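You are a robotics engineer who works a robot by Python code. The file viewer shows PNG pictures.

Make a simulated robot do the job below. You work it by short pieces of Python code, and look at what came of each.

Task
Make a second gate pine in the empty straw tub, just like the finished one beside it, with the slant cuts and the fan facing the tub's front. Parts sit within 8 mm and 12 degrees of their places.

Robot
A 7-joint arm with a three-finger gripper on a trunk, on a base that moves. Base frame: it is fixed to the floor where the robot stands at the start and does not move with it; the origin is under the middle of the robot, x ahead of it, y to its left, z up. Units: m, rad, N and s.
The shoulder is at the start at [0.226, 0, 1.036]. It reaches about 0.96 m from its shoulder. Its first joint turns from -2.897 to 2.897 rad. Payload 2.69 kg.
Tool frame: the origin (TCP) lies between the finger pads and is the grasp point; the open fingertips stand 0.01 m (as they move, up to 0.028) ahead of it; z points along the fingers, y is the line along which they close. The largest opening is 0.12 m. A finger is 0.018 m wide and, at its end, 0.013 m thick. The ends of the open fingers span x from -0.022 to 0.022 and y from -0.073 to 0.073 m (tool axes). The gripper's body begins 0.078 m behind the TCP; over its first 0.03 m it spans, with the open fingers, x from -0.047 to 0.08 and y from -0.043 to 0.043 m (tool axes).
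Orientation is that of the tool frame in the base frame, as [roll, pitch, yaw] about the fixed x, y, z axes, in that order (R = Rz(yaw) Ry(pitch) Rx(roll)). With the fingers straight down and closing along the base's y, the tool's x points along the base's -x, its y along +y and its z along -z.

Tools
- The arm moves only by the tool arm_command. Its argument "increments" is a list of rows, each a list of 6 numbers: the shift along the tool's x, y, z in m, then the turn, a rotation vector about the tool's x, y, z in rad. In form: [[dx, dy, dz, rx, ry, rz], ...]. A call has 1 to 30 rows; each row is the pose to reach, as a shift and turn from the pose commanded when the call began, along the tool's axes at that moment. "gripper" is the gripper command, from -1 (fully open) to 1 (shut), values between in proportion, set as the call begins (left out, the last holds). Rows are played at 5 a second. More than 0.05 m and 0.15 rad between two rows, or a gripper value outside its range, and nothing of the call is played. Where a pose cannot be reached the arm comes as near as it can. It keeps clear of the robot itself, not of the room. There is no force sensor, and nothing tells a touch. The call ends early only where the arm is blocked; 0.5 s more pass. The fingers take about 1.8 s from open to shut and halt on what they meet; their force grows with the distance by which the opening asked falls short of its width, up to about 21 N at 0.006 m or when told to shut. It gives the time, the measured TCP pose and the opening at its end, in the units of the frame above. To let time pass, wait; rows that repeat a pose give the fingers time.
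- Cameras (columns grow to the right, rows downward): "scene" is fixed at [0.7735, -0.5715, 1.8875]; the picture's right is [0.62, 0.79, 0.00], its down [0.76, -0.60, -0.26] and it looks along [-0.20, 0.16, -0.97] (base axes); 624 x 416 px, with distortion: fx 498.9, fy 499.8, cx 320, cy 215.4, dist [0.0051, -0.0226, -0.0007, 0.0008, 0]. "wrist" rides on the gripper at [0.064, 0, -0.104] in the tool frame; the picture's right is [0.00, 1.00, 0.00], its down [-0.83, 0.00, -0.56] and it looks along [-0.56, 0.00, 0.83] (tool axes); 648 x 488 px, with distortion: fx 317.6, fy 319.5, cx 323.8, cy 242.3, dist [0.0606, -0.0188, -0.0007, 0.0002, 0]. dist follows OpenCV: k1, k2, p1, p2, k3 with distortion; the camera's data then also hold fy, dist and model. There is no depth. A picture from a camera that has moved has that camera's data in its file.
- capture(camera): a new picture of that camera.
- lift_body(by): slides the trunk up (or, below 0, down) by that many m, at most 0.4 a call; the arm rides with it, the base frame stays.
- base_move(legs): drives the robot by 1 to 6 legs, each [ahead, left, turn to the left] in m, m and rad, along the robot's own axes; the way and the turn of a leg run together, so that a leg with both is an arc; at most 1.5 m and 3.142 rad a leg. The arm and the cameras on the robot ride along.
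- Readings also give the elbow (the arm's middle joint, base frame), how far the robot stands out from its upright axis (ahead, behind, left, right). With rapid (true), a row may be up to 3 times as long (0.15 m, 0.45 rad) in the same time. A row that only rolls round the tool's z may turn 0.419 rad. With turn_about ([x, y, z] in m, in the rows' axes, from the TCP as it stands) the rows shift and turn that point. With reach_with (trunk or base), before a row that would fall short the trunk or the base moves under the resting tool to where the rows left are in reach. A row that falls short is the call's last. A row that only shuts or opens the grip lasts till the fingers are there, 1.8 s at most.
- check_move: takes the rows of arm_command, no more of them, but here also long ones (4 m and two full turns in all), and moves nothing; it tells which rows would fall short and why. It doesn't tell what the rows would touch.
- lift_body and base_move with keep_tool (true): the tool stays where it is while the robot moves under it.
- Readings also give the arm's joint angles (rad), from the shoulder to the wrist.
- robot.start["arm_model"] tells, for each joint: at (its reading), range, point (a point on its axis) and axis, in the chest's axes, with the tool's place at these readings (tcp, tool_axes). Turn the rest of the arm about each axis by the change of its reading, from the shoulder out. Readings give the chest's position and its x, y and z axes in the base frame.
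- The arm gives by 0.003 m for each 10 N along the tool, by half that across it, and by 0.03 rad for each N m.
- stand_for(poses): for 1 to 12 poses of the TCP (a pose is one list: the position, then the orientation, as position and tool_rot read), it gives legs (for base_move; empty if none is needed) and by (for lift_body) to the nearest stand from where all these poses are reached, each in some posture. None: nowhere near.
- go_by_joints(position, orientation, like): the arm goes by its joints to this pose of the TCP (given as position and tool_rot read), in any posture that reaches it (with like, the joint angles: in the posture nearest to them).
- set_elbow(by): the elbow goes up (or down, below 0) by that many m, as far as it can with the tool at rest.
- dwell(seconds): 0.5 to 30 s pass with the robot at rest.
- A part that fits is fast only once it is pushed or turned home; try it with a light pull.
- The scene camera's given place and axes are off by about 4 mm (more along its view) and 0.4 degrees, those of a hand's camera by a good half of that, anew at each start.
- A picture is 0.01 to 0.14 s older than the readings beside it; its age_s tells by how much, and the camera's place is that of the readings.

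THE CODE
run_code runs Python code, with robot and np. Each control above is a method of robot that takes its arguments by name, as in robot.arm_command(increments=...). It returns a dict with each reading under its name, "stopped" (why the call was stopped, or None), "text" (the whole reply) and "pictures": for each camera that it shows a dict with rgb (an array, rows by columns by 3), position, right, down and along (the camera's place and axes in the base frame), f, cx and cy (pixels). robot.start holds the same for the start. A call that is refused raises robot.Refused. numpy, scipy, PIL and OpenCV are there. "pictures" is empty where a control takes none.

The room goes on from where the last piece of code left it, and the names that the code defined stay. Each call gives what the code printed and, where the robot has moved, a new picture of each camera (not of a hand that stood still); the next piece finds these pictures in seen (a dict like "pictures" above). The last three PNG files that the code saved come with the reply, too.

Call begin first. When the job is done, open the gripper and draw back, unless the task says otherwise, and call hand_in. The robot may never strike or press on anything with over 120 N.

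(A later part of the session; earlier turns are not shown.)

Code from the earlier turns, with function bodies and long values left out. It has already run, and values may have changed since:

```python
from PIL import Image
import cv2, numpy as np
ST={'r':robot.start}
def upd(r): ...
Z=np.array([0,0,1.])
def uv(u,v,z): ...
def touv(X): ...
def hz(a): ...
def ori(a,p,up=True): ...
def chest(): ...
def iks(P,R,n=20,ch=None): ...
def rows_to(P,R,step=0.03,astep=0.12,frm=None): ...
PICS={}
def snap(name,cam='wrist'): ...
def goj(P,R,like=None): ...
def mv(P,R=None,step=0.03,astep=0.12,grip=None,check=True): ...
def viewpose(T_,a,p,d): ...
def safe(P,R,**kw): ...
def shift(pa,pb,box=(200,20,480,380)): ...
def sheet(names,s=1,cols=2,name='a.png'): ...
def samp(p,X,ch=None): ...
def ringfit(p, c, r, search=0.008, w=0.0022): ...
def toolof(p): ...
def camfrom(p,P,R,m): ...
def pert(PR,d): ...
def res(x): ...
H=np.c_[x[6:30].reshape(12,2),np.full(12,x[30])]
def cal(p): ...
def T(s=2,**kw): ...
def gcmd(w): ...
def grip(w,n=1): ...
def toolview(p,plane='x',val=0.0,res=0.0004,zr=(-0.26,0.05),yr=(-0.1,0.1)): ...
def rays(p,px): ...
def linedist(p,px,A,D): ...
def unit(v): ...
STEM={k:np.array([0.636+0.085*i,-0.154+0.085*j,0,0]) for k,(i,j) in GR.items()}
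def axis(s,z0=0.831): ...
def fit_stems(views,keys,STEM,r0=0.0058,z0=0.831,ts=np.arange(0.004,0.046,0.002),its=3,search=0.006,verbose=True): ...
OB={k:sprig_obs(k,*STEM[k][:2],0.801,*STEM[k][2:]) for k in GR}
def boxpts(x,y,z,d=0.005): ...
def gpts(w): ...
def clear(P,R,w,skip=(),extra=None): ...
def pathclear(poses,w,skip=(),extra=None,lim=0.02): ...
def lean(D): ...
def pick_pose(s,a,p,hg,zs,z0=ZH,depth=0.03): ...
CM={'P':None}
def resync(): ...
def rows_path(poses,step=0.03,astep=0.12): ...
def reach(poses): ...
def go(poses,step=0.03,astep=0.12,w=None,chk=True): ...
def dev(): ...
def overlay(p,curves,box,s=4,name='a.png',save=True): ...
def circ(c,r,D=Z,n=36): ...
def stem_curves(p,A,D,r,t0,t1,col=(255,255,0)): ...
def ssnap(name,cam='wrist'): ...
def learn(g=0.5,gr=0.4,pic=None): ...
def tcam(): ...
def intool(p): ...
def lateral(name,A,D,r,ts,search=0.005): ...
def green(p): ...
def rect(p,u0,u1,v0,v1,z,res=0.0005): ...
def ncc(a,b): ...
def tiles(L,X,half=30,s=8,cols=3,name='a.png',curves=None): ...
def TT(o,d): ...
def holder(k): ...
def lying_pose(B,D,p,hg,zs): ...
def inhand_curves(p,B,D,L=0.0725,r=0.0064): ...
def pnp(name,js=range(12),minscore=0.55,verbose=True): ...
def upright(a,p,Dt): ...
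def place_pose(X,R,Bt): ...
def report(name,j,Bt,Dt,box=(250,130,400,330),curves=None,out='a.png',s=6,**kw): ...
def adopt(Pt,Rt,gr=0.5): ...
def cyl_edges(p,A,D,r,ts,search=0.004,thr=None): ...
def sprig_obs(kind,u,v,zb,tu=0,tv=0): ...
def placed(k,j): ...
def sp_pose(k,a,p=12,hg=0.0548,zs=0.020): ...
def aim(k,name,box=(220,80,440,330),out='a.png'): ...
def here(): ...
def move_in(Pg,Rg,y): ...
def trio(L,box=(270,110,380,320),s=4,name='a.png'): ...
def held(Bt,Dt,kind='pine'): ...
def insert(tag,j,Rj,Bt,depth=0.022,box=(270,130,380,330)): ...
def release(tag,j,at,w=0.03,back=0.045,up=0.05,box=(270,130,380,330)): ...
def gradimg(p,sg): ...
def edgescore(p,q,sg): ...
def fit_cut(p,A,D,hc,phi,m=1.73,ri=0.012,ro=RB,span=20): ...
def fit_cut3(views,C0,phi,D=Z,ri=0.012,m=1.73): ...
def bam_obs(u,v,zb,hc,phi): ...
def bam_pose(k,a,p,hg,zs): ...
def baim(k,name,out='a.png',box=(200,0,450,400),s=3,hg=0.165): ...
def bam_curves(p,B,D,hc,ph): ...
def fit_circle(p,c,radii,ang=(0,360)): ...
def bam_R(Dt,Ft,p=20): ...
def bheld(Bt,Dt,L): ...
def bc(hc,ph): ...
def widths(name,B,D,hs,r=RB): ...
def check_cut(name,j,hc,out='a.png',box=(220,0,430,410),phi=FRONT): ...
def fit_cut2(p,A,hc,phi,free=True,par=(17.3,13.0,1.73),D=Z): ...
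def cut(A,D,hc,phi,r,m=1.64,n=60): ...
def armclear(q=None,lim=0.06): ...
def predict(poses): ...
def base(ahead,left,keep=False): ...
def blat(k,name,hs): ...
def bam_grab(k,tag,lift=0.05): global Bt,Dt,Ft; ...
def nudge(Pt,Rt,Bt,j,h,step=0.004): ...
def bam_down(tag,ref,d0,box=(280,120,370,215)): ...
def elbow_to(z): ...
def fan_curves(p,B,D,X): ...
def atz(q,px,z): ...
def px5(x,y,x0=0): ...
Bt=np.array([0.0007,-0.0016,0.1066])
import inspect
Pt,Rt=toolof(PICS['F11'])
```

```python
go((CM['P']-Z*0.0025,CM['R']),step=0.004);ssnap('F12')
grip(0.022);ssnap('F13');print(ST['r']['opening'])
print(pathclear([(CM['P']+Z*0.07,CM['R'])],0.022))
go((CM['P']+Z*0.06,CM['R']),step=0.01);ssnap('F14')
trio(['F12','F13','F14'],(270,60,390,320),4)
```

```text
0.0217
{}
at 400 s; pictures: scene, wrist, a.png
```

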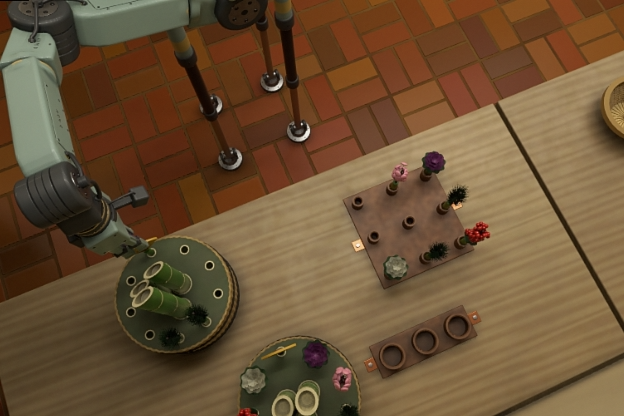

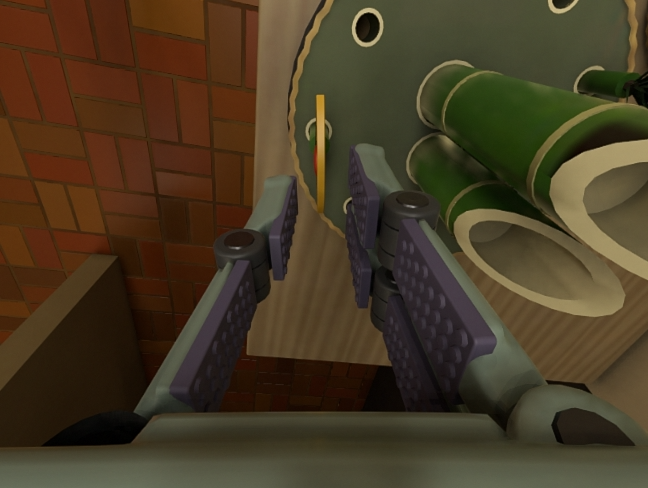

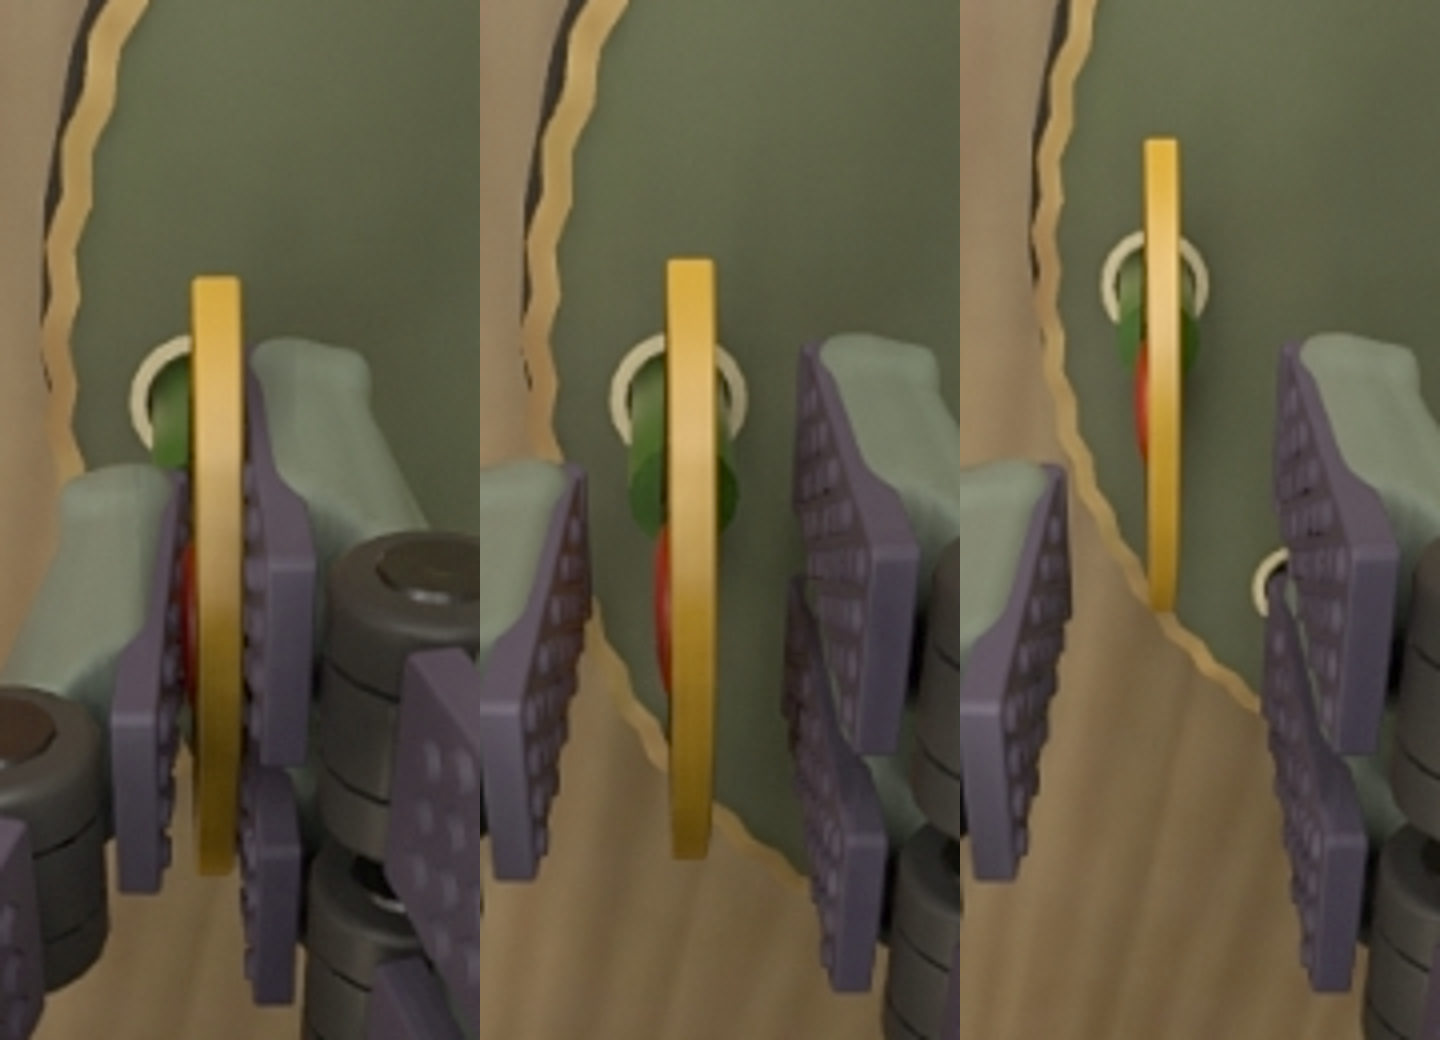

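```python
placed('fan',0)
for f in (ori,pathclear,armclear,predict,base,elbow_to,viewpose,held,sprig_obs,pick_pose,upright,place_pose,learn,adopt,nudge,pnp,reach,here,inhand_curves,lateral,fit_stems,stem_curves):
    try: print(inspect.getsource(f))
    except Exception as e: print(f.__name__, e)
print(list(OB.keys()));print(STEM);print(here())
```

```text
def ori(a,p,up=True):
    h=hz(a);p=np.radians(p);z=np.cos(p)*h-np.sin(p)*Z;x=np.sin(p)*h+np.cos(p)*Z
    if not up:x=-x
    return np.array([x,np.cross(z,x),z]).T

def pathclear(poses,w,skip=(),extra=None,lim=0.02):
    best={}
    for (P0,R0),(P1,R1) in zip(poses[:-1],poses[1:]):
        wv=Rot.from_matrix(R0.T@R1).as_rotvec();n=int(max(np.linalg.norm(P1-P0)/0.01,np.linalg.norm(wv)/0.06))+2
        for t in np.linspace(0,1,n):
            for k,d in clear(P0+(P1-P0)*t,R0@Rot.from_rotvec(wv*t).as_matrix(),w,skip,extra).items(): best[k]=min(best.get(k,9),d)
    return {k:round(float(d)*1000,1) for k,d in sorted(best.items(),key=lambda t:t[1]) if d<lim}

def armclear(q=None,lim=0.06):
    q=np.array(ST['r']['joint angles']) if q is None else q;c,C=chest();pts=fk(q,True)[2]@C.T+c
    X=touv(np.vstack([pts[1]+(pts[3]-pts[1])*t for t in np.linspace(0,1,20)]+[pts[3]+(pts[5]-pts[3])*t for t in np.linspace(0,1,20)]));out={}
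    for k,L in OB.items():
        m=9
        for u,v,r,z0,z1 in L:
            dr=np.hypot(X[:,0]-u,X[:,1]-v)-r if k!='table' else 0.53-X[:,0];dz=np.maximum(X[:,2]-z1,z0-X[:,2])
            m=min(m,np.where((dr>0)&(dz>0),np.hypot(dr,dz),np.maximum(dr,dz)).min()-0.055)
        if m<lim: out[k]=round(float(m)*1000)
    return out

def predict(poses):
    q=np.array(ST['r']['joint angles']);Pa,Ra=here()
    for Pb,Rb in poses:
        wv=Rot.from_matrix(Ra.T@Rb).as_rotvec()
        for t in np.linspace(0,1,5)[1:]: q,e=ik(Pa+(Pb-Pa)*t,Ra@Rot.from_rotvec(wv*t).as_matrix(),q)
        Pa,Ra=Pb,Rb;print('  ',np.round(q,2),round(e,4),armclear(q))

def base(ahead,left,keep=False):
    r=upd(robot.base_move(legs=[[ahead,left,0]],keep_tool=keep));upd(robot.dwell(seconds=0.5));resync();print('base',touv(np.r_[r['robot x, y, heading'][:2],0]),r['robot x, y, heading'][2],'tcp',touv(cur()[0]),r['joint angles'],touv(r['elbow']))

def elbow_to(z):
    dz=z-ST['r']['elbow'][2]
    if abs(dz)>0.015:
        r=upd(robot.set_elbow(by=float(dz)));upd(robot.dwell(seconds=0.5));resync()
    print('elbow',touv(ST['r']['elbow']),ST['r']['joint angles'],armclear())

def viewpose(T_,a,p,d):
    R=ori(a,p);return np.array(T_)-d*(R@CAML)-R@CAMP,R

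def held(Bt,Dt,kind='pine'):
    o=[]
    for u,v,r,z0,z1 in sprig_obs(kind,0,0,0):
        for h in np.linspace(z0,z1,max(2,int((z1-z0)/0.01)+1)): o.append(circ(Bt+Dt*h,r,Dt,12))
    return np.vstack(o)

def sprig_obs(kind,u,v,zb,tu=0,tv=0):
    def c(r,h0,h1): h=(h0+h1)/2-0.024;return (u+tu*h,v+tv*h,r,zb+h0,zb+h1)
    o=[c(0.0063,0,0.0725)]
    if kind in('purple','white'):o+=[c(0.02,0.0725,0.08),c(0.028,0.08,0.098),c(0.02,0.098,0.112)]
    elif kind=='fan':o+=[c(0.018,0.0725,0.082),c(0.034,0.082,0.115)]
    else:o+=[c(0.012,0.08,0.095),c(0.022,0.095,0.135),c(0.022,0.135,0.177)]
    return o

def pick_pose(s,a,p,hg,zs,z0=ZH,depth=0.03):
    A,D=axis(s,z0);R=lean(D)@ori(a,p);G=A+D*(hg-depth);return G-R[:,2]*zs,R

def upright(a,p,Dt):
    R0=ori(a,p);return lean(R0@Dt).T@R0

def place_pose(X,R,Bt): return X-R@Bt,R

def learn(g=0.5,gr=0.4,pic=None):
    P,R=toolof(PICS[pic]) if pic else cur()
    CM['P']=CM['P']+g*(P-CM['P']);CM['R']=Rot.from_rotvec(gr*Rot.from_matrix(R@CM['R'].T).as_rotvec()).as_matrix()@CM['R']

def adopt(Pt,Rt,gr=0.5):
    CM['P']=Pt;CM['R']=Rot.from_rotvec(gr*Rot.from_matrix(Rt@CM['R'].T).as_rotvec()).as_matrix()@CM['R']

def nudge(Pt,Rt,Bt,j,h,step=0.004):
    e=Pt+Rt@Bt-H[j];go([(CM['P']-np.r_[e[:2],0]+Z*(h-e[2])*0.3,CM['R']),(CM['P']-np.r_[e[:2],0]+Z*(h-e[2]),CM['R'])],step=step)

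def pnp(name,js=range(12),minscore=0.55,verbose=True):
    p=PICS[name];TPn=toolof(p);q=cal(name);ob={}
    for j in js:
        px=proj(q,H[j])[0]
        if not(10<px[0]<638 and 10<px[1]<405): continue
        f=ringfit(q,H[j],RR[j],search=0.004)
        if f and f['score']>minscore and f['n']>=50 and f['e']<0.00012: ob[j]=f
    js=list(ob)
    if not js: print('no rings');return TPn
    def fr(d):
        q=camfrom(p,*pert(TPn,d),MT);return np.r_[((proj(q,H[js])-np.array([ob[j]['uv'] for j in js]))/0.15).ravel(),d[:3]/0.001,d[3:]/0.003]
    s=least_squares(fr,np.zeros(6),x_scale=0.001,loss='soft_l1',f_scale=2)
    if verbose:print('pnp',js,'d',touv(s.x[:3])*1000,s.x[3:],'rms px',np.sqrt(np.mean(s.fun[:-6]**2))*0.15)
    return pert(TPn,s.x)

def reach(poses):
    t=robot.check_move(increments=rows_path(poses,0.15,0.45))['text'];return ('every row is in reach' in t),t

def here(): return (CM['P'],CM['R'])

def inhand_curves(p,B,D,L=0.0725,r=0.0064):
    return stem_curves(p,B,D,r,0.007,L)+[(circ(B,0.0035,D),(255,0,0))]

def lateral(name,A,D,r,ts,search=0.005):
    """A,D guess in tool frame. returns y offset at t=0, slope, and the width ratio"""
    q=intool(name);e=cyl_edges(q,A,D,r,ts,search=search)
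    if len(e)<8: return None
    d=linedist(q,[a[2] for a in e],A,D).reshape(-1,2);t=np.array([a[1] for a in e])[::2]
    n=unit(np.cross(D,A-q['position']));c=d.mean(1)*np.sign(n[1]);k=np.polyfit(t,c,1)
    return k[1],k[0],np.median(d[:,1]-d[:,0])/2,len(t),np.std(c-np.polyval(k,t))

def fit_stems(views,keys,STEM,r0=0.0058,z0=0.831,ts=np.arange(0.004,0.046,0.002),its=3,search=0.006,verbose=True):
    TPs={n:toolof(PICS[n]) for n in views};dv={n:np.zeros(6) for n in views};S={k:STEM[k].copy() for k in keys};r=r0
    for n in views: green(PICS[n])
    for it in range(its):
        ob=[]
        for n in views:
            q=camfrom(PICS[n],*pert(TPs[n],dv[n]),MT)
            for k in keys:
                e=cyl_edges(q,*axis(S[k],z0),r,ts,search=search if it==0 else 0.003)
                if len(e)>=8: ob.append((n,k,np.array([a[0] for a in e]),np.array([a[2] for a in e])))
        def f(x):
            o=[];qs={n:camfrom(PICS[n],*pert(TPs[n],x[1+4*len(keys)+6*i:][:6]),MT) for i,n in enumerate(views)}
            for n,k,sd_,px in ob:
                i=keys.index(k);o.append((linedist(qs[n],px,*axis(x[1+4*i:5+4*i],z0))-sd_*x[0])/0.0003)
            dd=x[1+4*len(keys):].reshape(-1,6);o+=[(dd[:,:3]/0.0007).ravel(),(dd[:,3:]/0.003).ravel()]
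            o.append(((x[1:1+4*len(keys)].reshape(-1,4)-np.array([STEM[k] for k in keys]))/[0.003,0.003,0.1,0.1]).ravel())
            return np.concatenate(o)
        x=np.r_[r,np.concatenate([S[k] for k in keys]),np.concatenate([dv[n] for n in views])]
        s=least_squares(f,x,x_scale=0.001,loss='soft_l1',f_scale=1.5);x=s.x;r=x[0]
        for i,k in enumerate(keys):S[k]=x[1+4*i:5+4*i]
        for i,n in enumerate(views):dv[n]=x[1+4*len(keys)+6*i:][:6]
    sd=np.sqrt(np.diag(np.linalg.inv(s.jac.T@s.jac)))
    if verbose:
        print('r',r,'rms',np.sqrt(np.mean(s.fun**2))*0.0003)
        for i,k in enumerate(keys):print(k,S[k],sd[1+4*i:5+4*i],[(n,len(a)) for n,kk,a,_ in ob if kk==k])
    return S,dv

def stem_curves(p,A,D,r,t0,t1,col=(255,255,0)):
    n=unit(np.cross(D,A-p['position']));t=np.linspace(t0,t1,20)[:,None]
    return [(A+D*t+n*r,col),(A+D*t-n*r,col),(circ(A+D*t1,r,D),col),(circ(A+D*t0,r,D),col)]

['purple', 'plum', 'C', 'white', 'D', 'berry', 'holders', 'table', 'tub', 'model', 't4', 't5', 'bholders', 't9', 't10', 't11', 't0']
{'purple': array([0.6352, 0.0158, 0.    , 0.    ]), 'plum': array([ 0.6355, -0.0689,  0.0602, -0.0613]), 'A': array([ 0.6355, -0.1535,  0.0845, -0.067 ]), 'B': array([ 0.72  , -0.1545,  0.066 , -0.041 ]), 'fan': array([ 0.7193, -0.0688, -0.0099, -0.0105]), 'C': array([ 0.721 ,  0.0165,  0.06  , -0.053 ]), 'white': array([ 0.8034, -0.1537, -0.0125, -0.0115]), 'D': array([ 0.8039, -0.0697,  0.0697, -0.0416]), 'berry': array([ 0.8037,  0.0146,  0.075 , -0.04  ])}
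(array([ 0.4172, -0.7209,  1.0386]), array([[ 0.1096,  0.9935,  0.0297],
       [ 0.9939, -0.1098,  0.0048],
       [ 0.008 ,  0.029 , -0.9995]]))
at 400 s; pictures: none, as the robot has not moved
```

```python
k='D'
for a in (25,30,35,40):
  for p in (14,16,18):
    Pg,Rg=sp_pose(k,a,p);Pa=Pg-hz(a)*0.035
    print(a,p,pathclear([(Pa-hz(a)*0.03+Z*0.08,Rg),(Pa,Rg),(Pg,Rg),(Pg+Z*0.06,Rg)],0.03,skip=(k,),lim=0.03))
Pg,Rg=sp_pose(k,35,16)
path=[(uv(0.56,-0.585,1.10),CM['R']),(uv(0.52,-0.42,1.12),ori(70,70)),(uv(0.58,-0.28,1.05),ori(35,35))]
print(pathclear([here()]+path,0.03,lim=0.05));print(ST['r']['joint angles'],touv(ST['r']['elbow']));predict(path);print(reach(path))
```

```text
25 14 {'plum': -0.5, 'holders': 2.5, 'white': 8.9}
25 16 {'plum': -0.5, 'holders': 2.4, 'white': 8.7}
25 18 {'plum': -0.3, 'holders': 2.4, 'white': 8.5, 'berry': 30.0}
30 14 {'holders': 2.4, 'white': 4.7, 'plum': 12.2}
30 16 {'holders': 2.3, 'white': 4.5, 'plum': 12.3}
30 18 {'holders': 2.3, 'white': 4.4, 'plum': 12.4}
35 14 {'white': 0.1, 'holders': 2.3, 'plum': 24.5}
35 16 {'white': -0.1, 'holders': 2.2, 'plum': 24.7}
35 18 {'white': -0.4, 'holders': 2.2, 'plum': 24.5}
40 14 {'white': -5.1, 'holders': 2.2}
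40 16 {'white': -5.2, 'holders': 2.1}
40 18 {'white': -5.0, 'holders': 2.1}
{'t0': 23.3, 't10': 28.7, 't11': 34.5}
[1.517, 1.913, -1.302, 1.457, -1.236, 1.836, -1.674] [ 0.2418 -0.575   1.1575]
   [ 1.57  1.99 -1.22  1.43 -1.16  1.93 -1.69] 0.0 {}
   [ 1.75  2.02 -1.06  1.79 -0.7   1.69 -0.88] 0.0 {}
   [ 1.96  2.01 -1.17  2.42 -0.88  0.53 -0.13] 0.0001 {}
(True, 'every row is in reach')
at 400 s; pictures: scene, wrist
```

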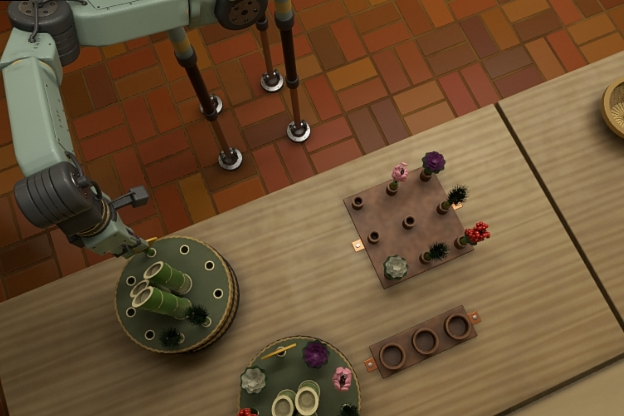

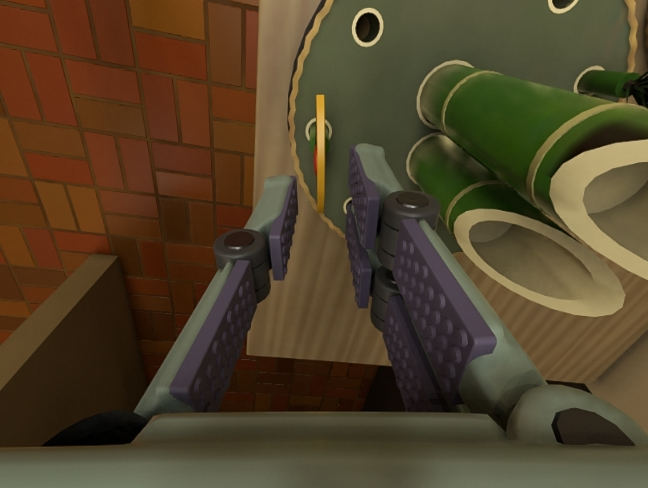

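```python
go(path,step=0.035,w=0.028)
for a in (27,28,29,30):
    Pg,Rg=sp_pose(k,a,16);Pa=Pg-hz(a)*0.035
    print(a,pathclear([here(),(Pa-hz(a)*0.03+Z*0.08,Rg),(Pa,Rg),(Pg,Rg),(Pg+Z*0.06,Rg)],0.028,skip=(k,),lim=0.03))
a=29;Pg,Rg=sp_pose(k,a,16);Pa=Pg-hz(a)*0.035
print(ST['r']['joint angles'],touv(ST['r']['elbow']));pp=[(Pa-hz(a)*0.03+Z*0.08,Rg),(Pa,Rg),(Pg,Rg)];predict(pp);print(reach(pp))
```

```text
27 {'holders': 1.4, 'plum': 4.9, 'white': 8.0}
28 {'holders': 1.4, 'white': 7.1, 'plum': 7.3}
29 {'holders': 1.4, 'white': 6.2, 'plum': 9.8}
30 {'holders': 1.3, 'white': 5.4, 'plum': 12.3}
[1.894, 1.887, -1.131, 2.417, -1.052, 0.651, 0.019] [ 0.1144 -0.5742  1.1558]
   [ 1.12  1.4  -1.53  2.31 -2.62  0.8   1.09] 0.0001 {}
   [ 1.07  1.24 -1.66  2.19 -2.82  0.74  1.07] 0.0 {}
   [ 0.97  1.25 -1.63  2.08 -2.81  0.72  1.07] 0.0 {'plum': 48, 'holders': 58}
(True, 'every row is in reach')
at 403 s; pictures: scene, wrist
```

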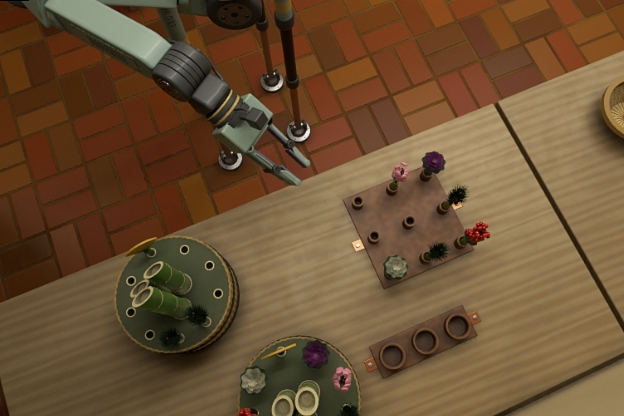

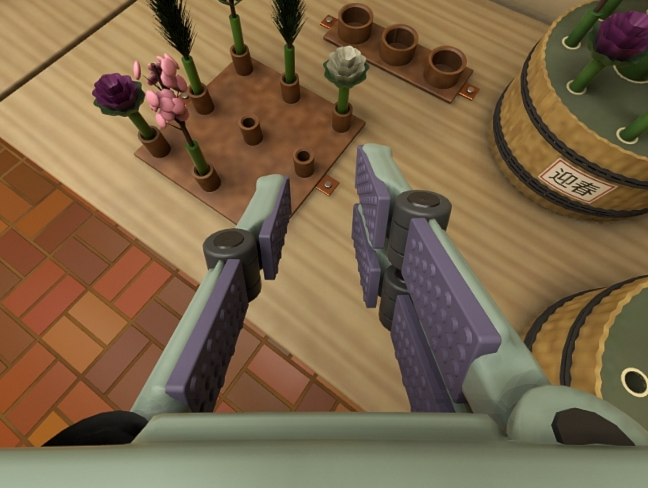

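```python
base(0.0,0.09)
a=29;Pg,Rg=sp_pose(k,a,16);Pa=Pg-hz(a)*0.035
pp=[(Pa-hz(a)*0.03+Z*0.08,Rg),(Pa,Rg),(Pg,Rg)];predict(pp);print(reach(pp))
print(pathclear([here()]+pp,0.028,skip=(k,),lim=0.03))
for i,h in enumerate(OB['holders']):
    OB['tmp']=[h];d=pathclear(pp[1:],0.028,lim=0.02).get('tmp');print(np.round(h,3),d)
OB.pop('tmp')
```

```text
base [-0.0408 -0.1554  0.    ] -0.241 tcp [ 0.5796 -0.1905  1.0514] [1.894, 1.878, -1.136, 2.417, -1.054, 0.649, 0.014] [ 0.1097 -0.4862  1.155 ]
   [ 1.35  1.4  -1.52  2.28 -2.37  0.61  0.82] 0.0001 {}
   [ 1.3   1.23 -1.65  2.17 -2.56  0.57  0.78] 0.0 {}
   [ 1.19  1.23 -1.62  2.08 -2.57  0.57  0.79] 0.0 {'plum': 48, 'holders': 58}
(True, 'every row is in reach')
{'holders': 1.4, 'white': 6.2, 'plum': 10.6}
[ 0.636 -0.154  0.013  0.79   0.837] None
[ 0.636 -0.069  0.013  0.79   0.837] None
[0.636 0.016 0.013 0.79  0.837] None
[ 0.72  -0.154  0.013  0.79   0.837] 7.9
[ 0.72  -0.069  0.013  0.79   0.837] None
[0.72  0.016 0.013 0.79  0.837] None
[ 0.805 -0.154  0.013  0.79   0.837] None
[ 0.805 -0.069  0.013  0.79   0.837] 1.4
[0.805 0.016 0.013 0.79  0.837] None
at 405 s; pictures: scene, wrist
```

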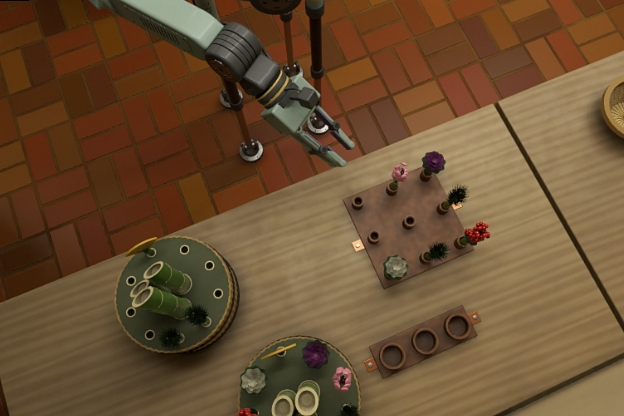

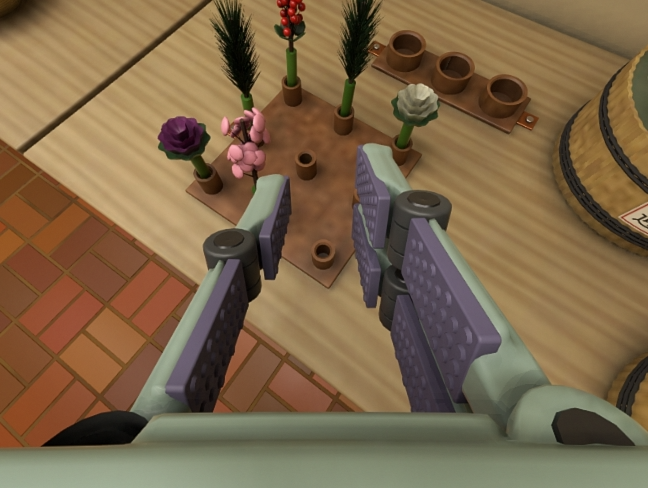

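```python
go(pp[:1],step=0.025);ssnap('D0');learn(pic='D0');print(dev())
go((Pa+Z*0.003,Rg),step=0.015);ssnap('D1');print(dev());learn(pic='D1');y=aim(k,'D1');print(y)
```

```text
('dev mm', array([ 0.2126, -0.4146, -0.8768]), array([-0.0021,  0.0063, -0.0013]), [1.354, 1.461, -1.543, 2.283, -2.393, 0.581, 0.88])
('dev mm', array([ 1.0435, -0.4587, -0.4768]), array([0.0042, 0.0025, 0.0027]), [1.288, 1.281, -1.665, 2.173, -2.583, 0.546, 0.843])
stem in tool [0.0079 0.0004 0.0534] [ 0.9608 -0.0046 -0.2771] measured y (np.float64(-0.57), np.float64(-0.009), 17)
-0.0005651029047459035
at 410 s; pictures: scene, wrist, a.png
```

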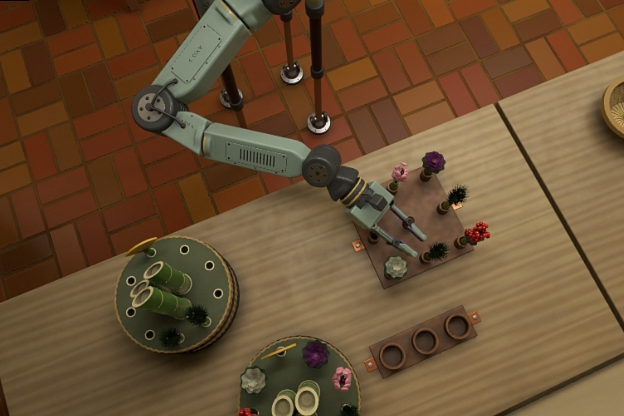

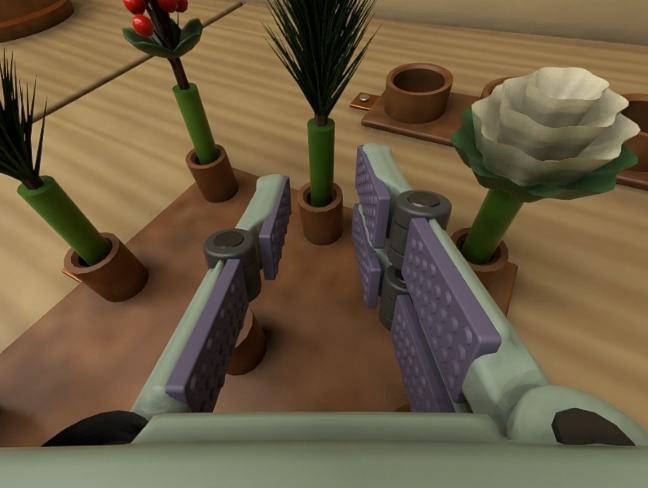

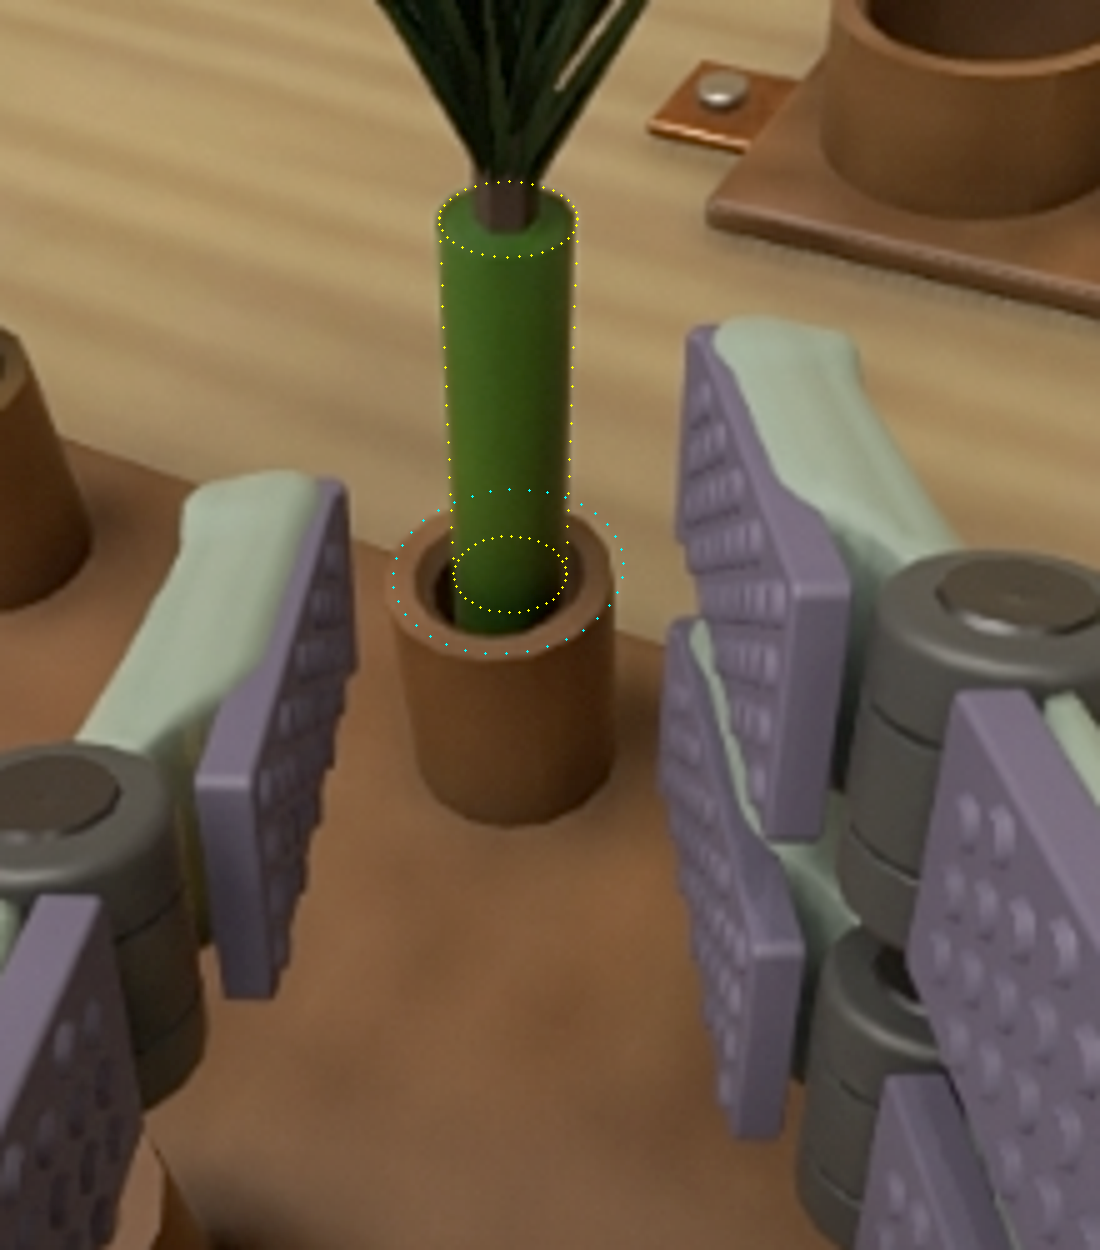

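```python
move_in(Pg,Rg,y);ssnap('D2');print(dev());print(aim(k,'D2',box=(240,100,410,340)))
print(touv(toolof(PICS['D2'])[0]-Pg)*1000)
```

```text
('dev mm', array([-0.8474,  0.1416,  1.468 ]), array([-0.0001, -0.0036,  0.0044]), [1.19, 1.271, -1.641, 2.087, -2.606, 0.55, 0.853])
stem in tool [-0.0015  0.0013  0.0215] [ 0.9623  0.0024 -0.2718] measured y (np.float64(0.58), np.float64(-0.014), 5)
0.0005824819648369421
[-1.4546  0.5362  1.2606]
at 412 s; pictures: scene, wrist, a.png
```

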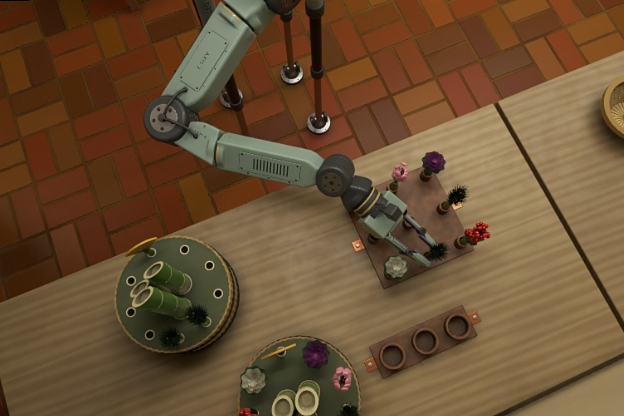

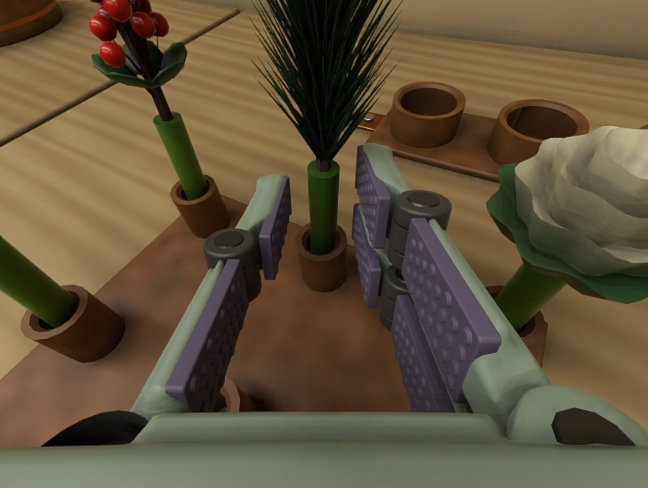

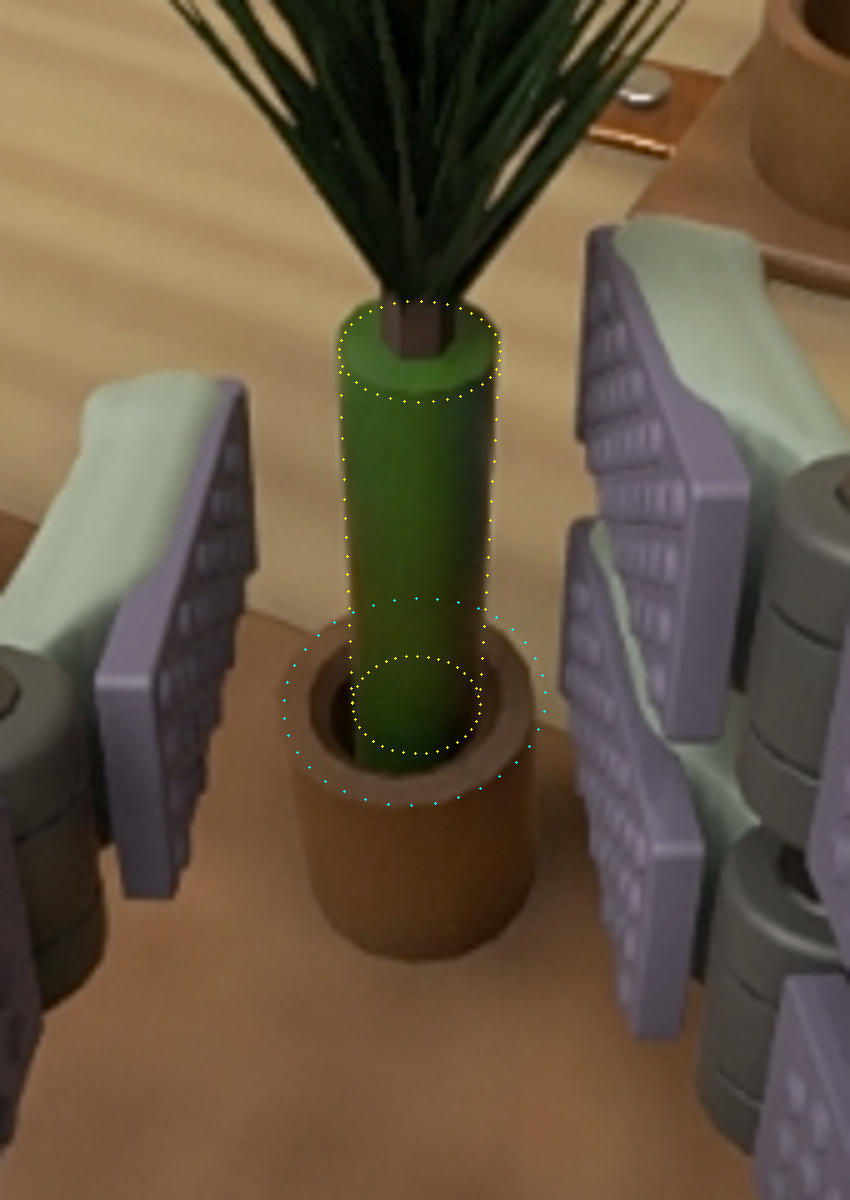

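```python
go((CM['P']+hz(a)*0.001-Z*0.0007,CM['R']));ssnap('D3')
grip(0.0);ssnap('D4');print(ST['r']['opening'],dev());print(touv(toolof(PICS['D4'])[0]-Pg)*1000)
def inhand(k,name):
    Pt,Rt=toolof(PICS[name]);A_,D_=axis(STEM[k]);Bt=Rt.T@(A_-D_*0.0242-Pt);Dt=Rt.T@D_;Bt[1]=0.0006;Dt[1]=0
    return Bt,unit(Dt),D_
Bt,Dt,D_=inhand(k,'D4');print(Bt,Dt)
q=intool('D4');overlay(q,inhand_curves(q,Bt,Dt),(260,110,390,330),5,'a.png');
```

```text
0.0132 ('dev mm', array([ 0.7066, -0.5207,  0.668 ]), array([-0.0007, -0.0036,  0.0045]), [1.187, 1.269, -1.641, 2.082, -2.606, 0.548, 0.852])
[0.1783 0.3652 0.1236]
[-0.053   0.0006  0.0346] [ 0.9622  0.     -0.2723]
at 414 s; pictures: scene, wrist, a.png
```

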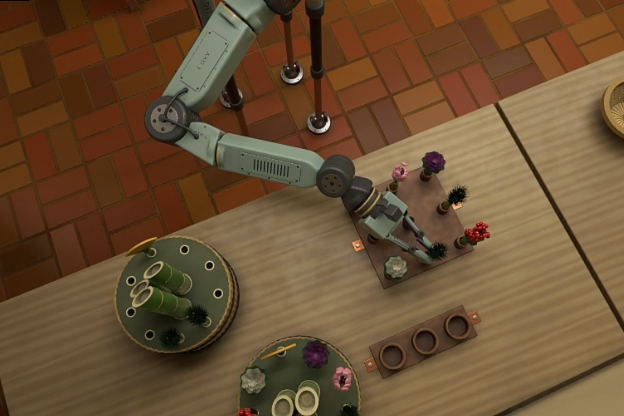

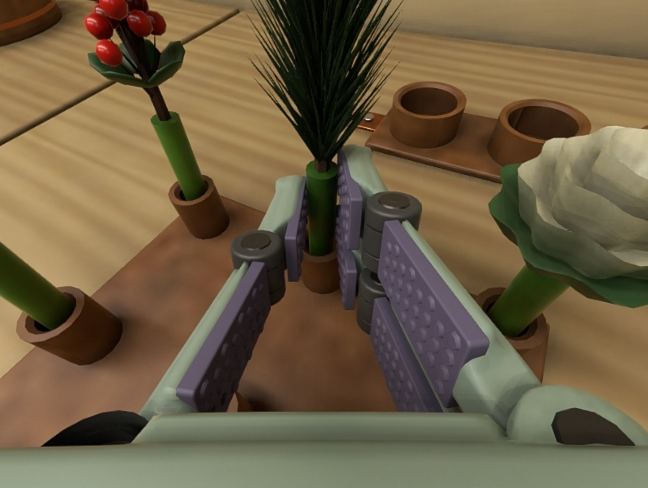

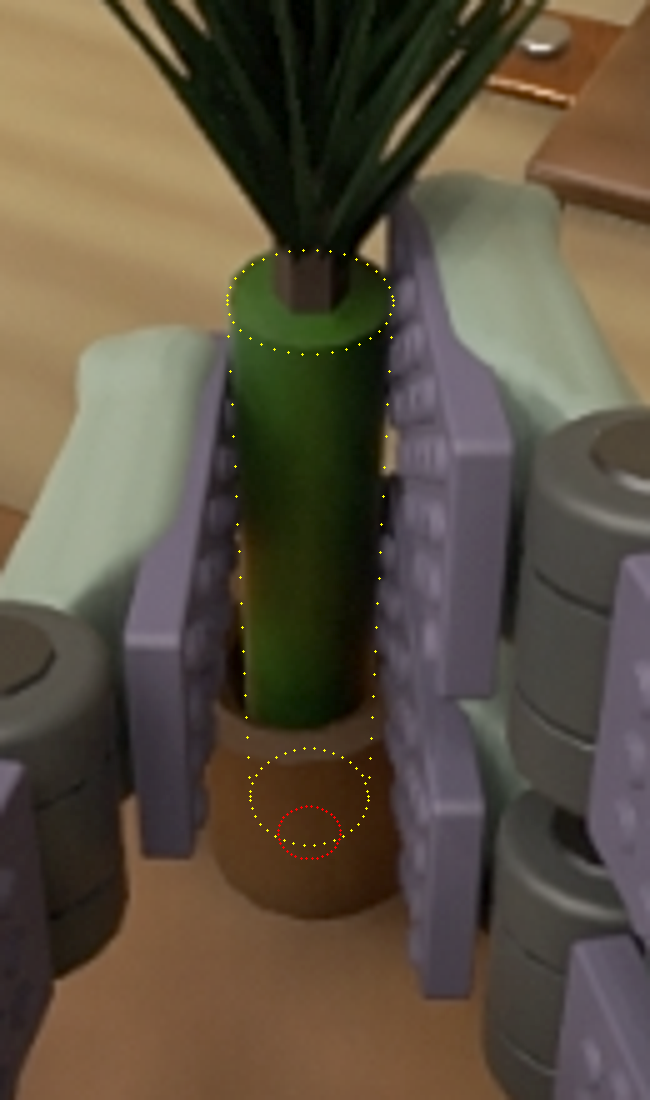

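```python
go((CM['P']+D_*0.012,CM['R']),step=0.004);upd(robot.dwell(seconds=1.0));ssnap('D5');print(ST['r']['opening'])
def ih(L,box=(260,110,390,330),s=4,name='a.png'): Image.fromarray(np.hstack([overlay(intool(n),inhand_curves(intool(n),Bt,Dt),box,s,save=False) for n in L])).save(name)
ih(['D4','D5'])
```

```text
0.0132
at 417 s; pictures: scene, wrist, a.png
```

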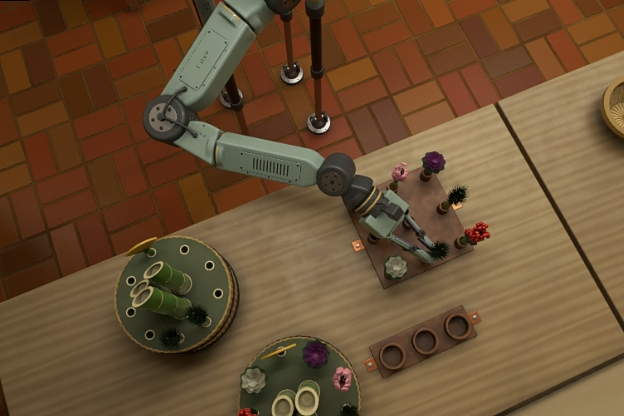

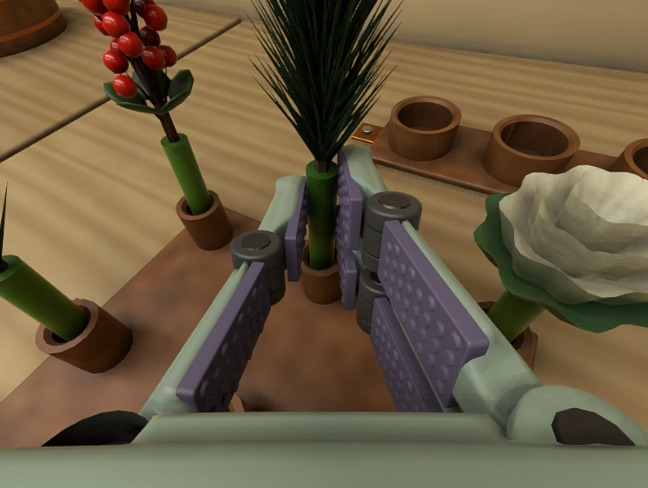

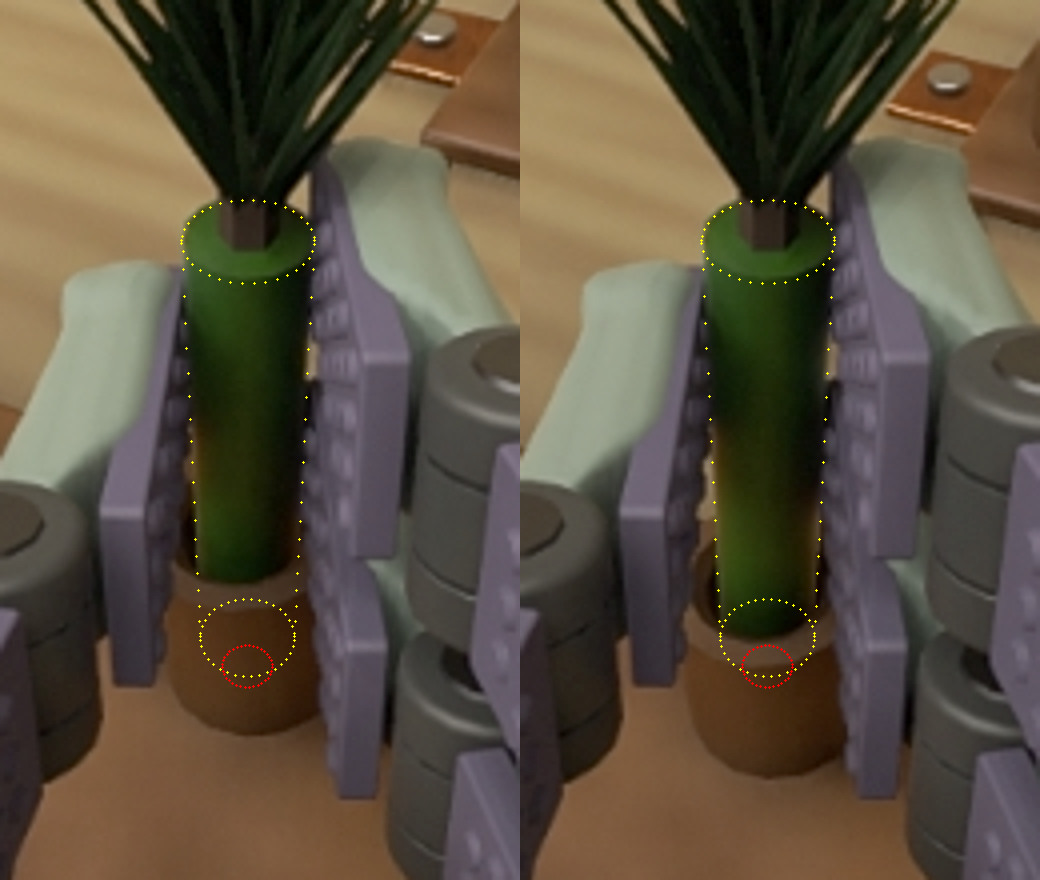

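```python
go((CM['P']+D_*0.035,CM['R']),step=0.006);upd(robot.dwell(seconds=1.0));ssnap('D6');print(ST['r']['opening'])
ih(['D4','D5','D6']);OB.pop('D')
j=3;ex=held(Bt,Dt)
for at in (-30,-20,-15,-10,0,10):
    Rj=upright(at,16,Dt)
    P1=place_pose(H[j]+Z*0.03,Rj,Bt);P2=place_pose(H[j]-Z*0.022,Rj,Bt)
    print(at,pathclear([(P1[0]-hz(at)*0.1+Z*0.02,Rj),P1,P2,(P2[0]-hz(at)*0.045+Z*0.003,Rj),(P2[0]-hz(at)*0.08+Z*0.05,Rj)],0.03,lim=0.03))
```

```text
0.0132
-30 {'tub': 9.6, 't4': 19.8, 't9': 25.3, 't10': 26.5}
-20 {'tub': 9.6, 't4': 16.7, 't10': 20.0, 't9': 25.6}
-15 {'tub': 9.6, 't4': 14.5, 't10': 17.3, 't9': 26.3}
-10 {'tub': 9.6, 't4': 12.1, 't10': 14.5, 't9': 27.4}
0 {'t10': 7.1, 't4': 7.8, 'tub': 9.6, 't0': 17.9, 't9': 28.5}
10 {'t0': -5.6, 't10': -2.2, 't4': 4.8, 'tub': 9.6, 't9': 23.9}
at 420 s; pictures: scene, wrist, a.png
```

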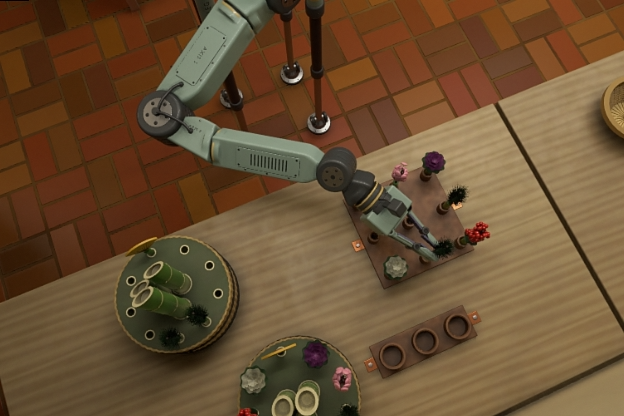

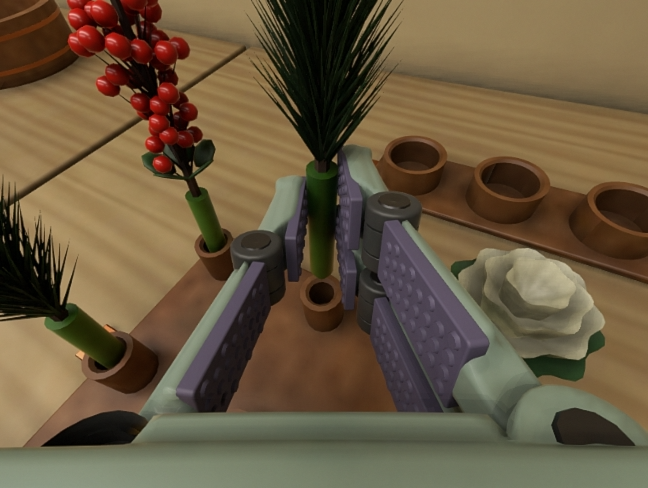

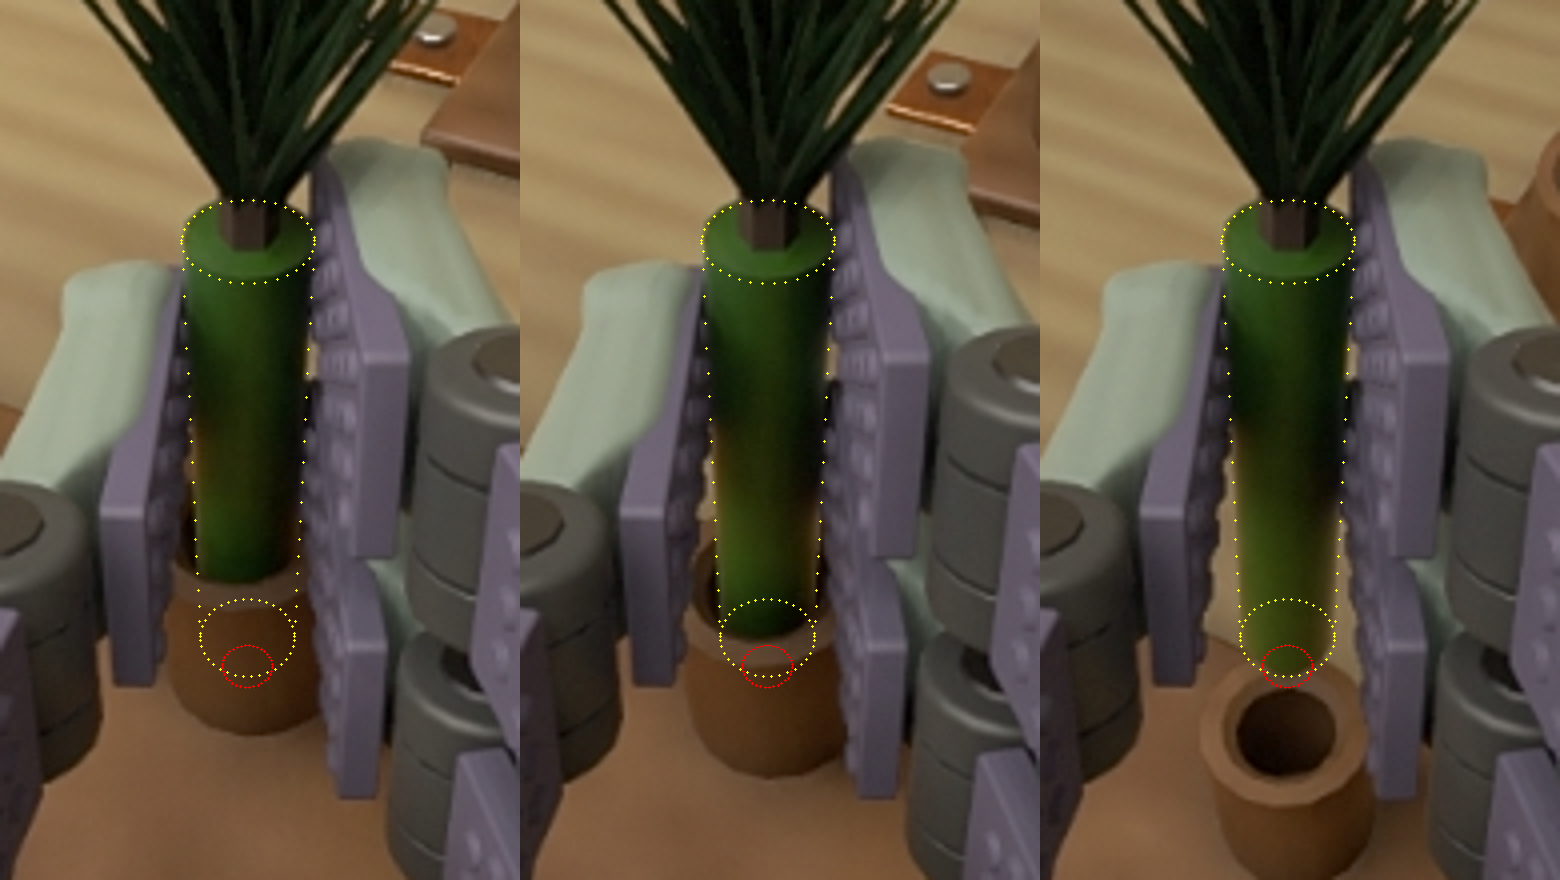

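```python
at=-12;Rj=upright(at,16,Dt);Ph=place_pose(H[j]+Z*0.015,Rj,Bt)
path=[(CM['P']+Z*0.06-hz(29)*0.02,CM['R']),(uv(0.66,-0.25,1.02),upright(20,16,Dt)),(uv(0.62,-0.40,1.02),upright(0,16,Dt)),(Ph[0]-hz(at)*0.03+Z*0.02,Rj),Ph]
print(pathclear([here()]+path,0.013,extra=ex,lim=0.04));print(ST['r']['joint angles'],touv(ST['r']['elbow']));predict(path);print(reach(path))
print([ (np.round(j_['range'],2)) for j_ in robot.start['arm_model']['joints']] if 'joints' in robot.start['arm_model'] else robot.start['arm_model'].keys())
print(chest()[0])
```

```text
{'plum': 10.5, 't4': 13.6, 'white': 14.2, 'tub': 15.0, 'holders': 15.6, 't10': 24.2, 't9': 35.0, 'berry': 38.1}
[1.171, 1.363, -1.573, 2.096, -2.501, 0.574, 0.866] [ 0.3583 -0.4574  0.9566]
   [ 1.21  1.49 -1.48  2.16 -2.35  0.6   0.88] 0.0 {}
   [ 1.81  1.64 -1.42  2.42 -2.11  0.42  0.73] 0.0001 {}
   [ 2.08  1.59 -1.41  2.39 -2.17  0.5   0.76] 0.0 {}
   [ 1.92  1.49 -1.42  2.2  -2.39  0.67  0.87] 0.0 {}
   [ 1.84  1.45 -1.45  2.12 -2.45  0.66  0.87] 0.0 {}
(True, 'every row is in reach')
dict_keys(['at', 'range', 'point', 'axis', 'slides', 'tcp', 'tool_axes'])
[ 0.0406 -0.1707  1.0313]
at 420 s; pictures: scene, wrist
```

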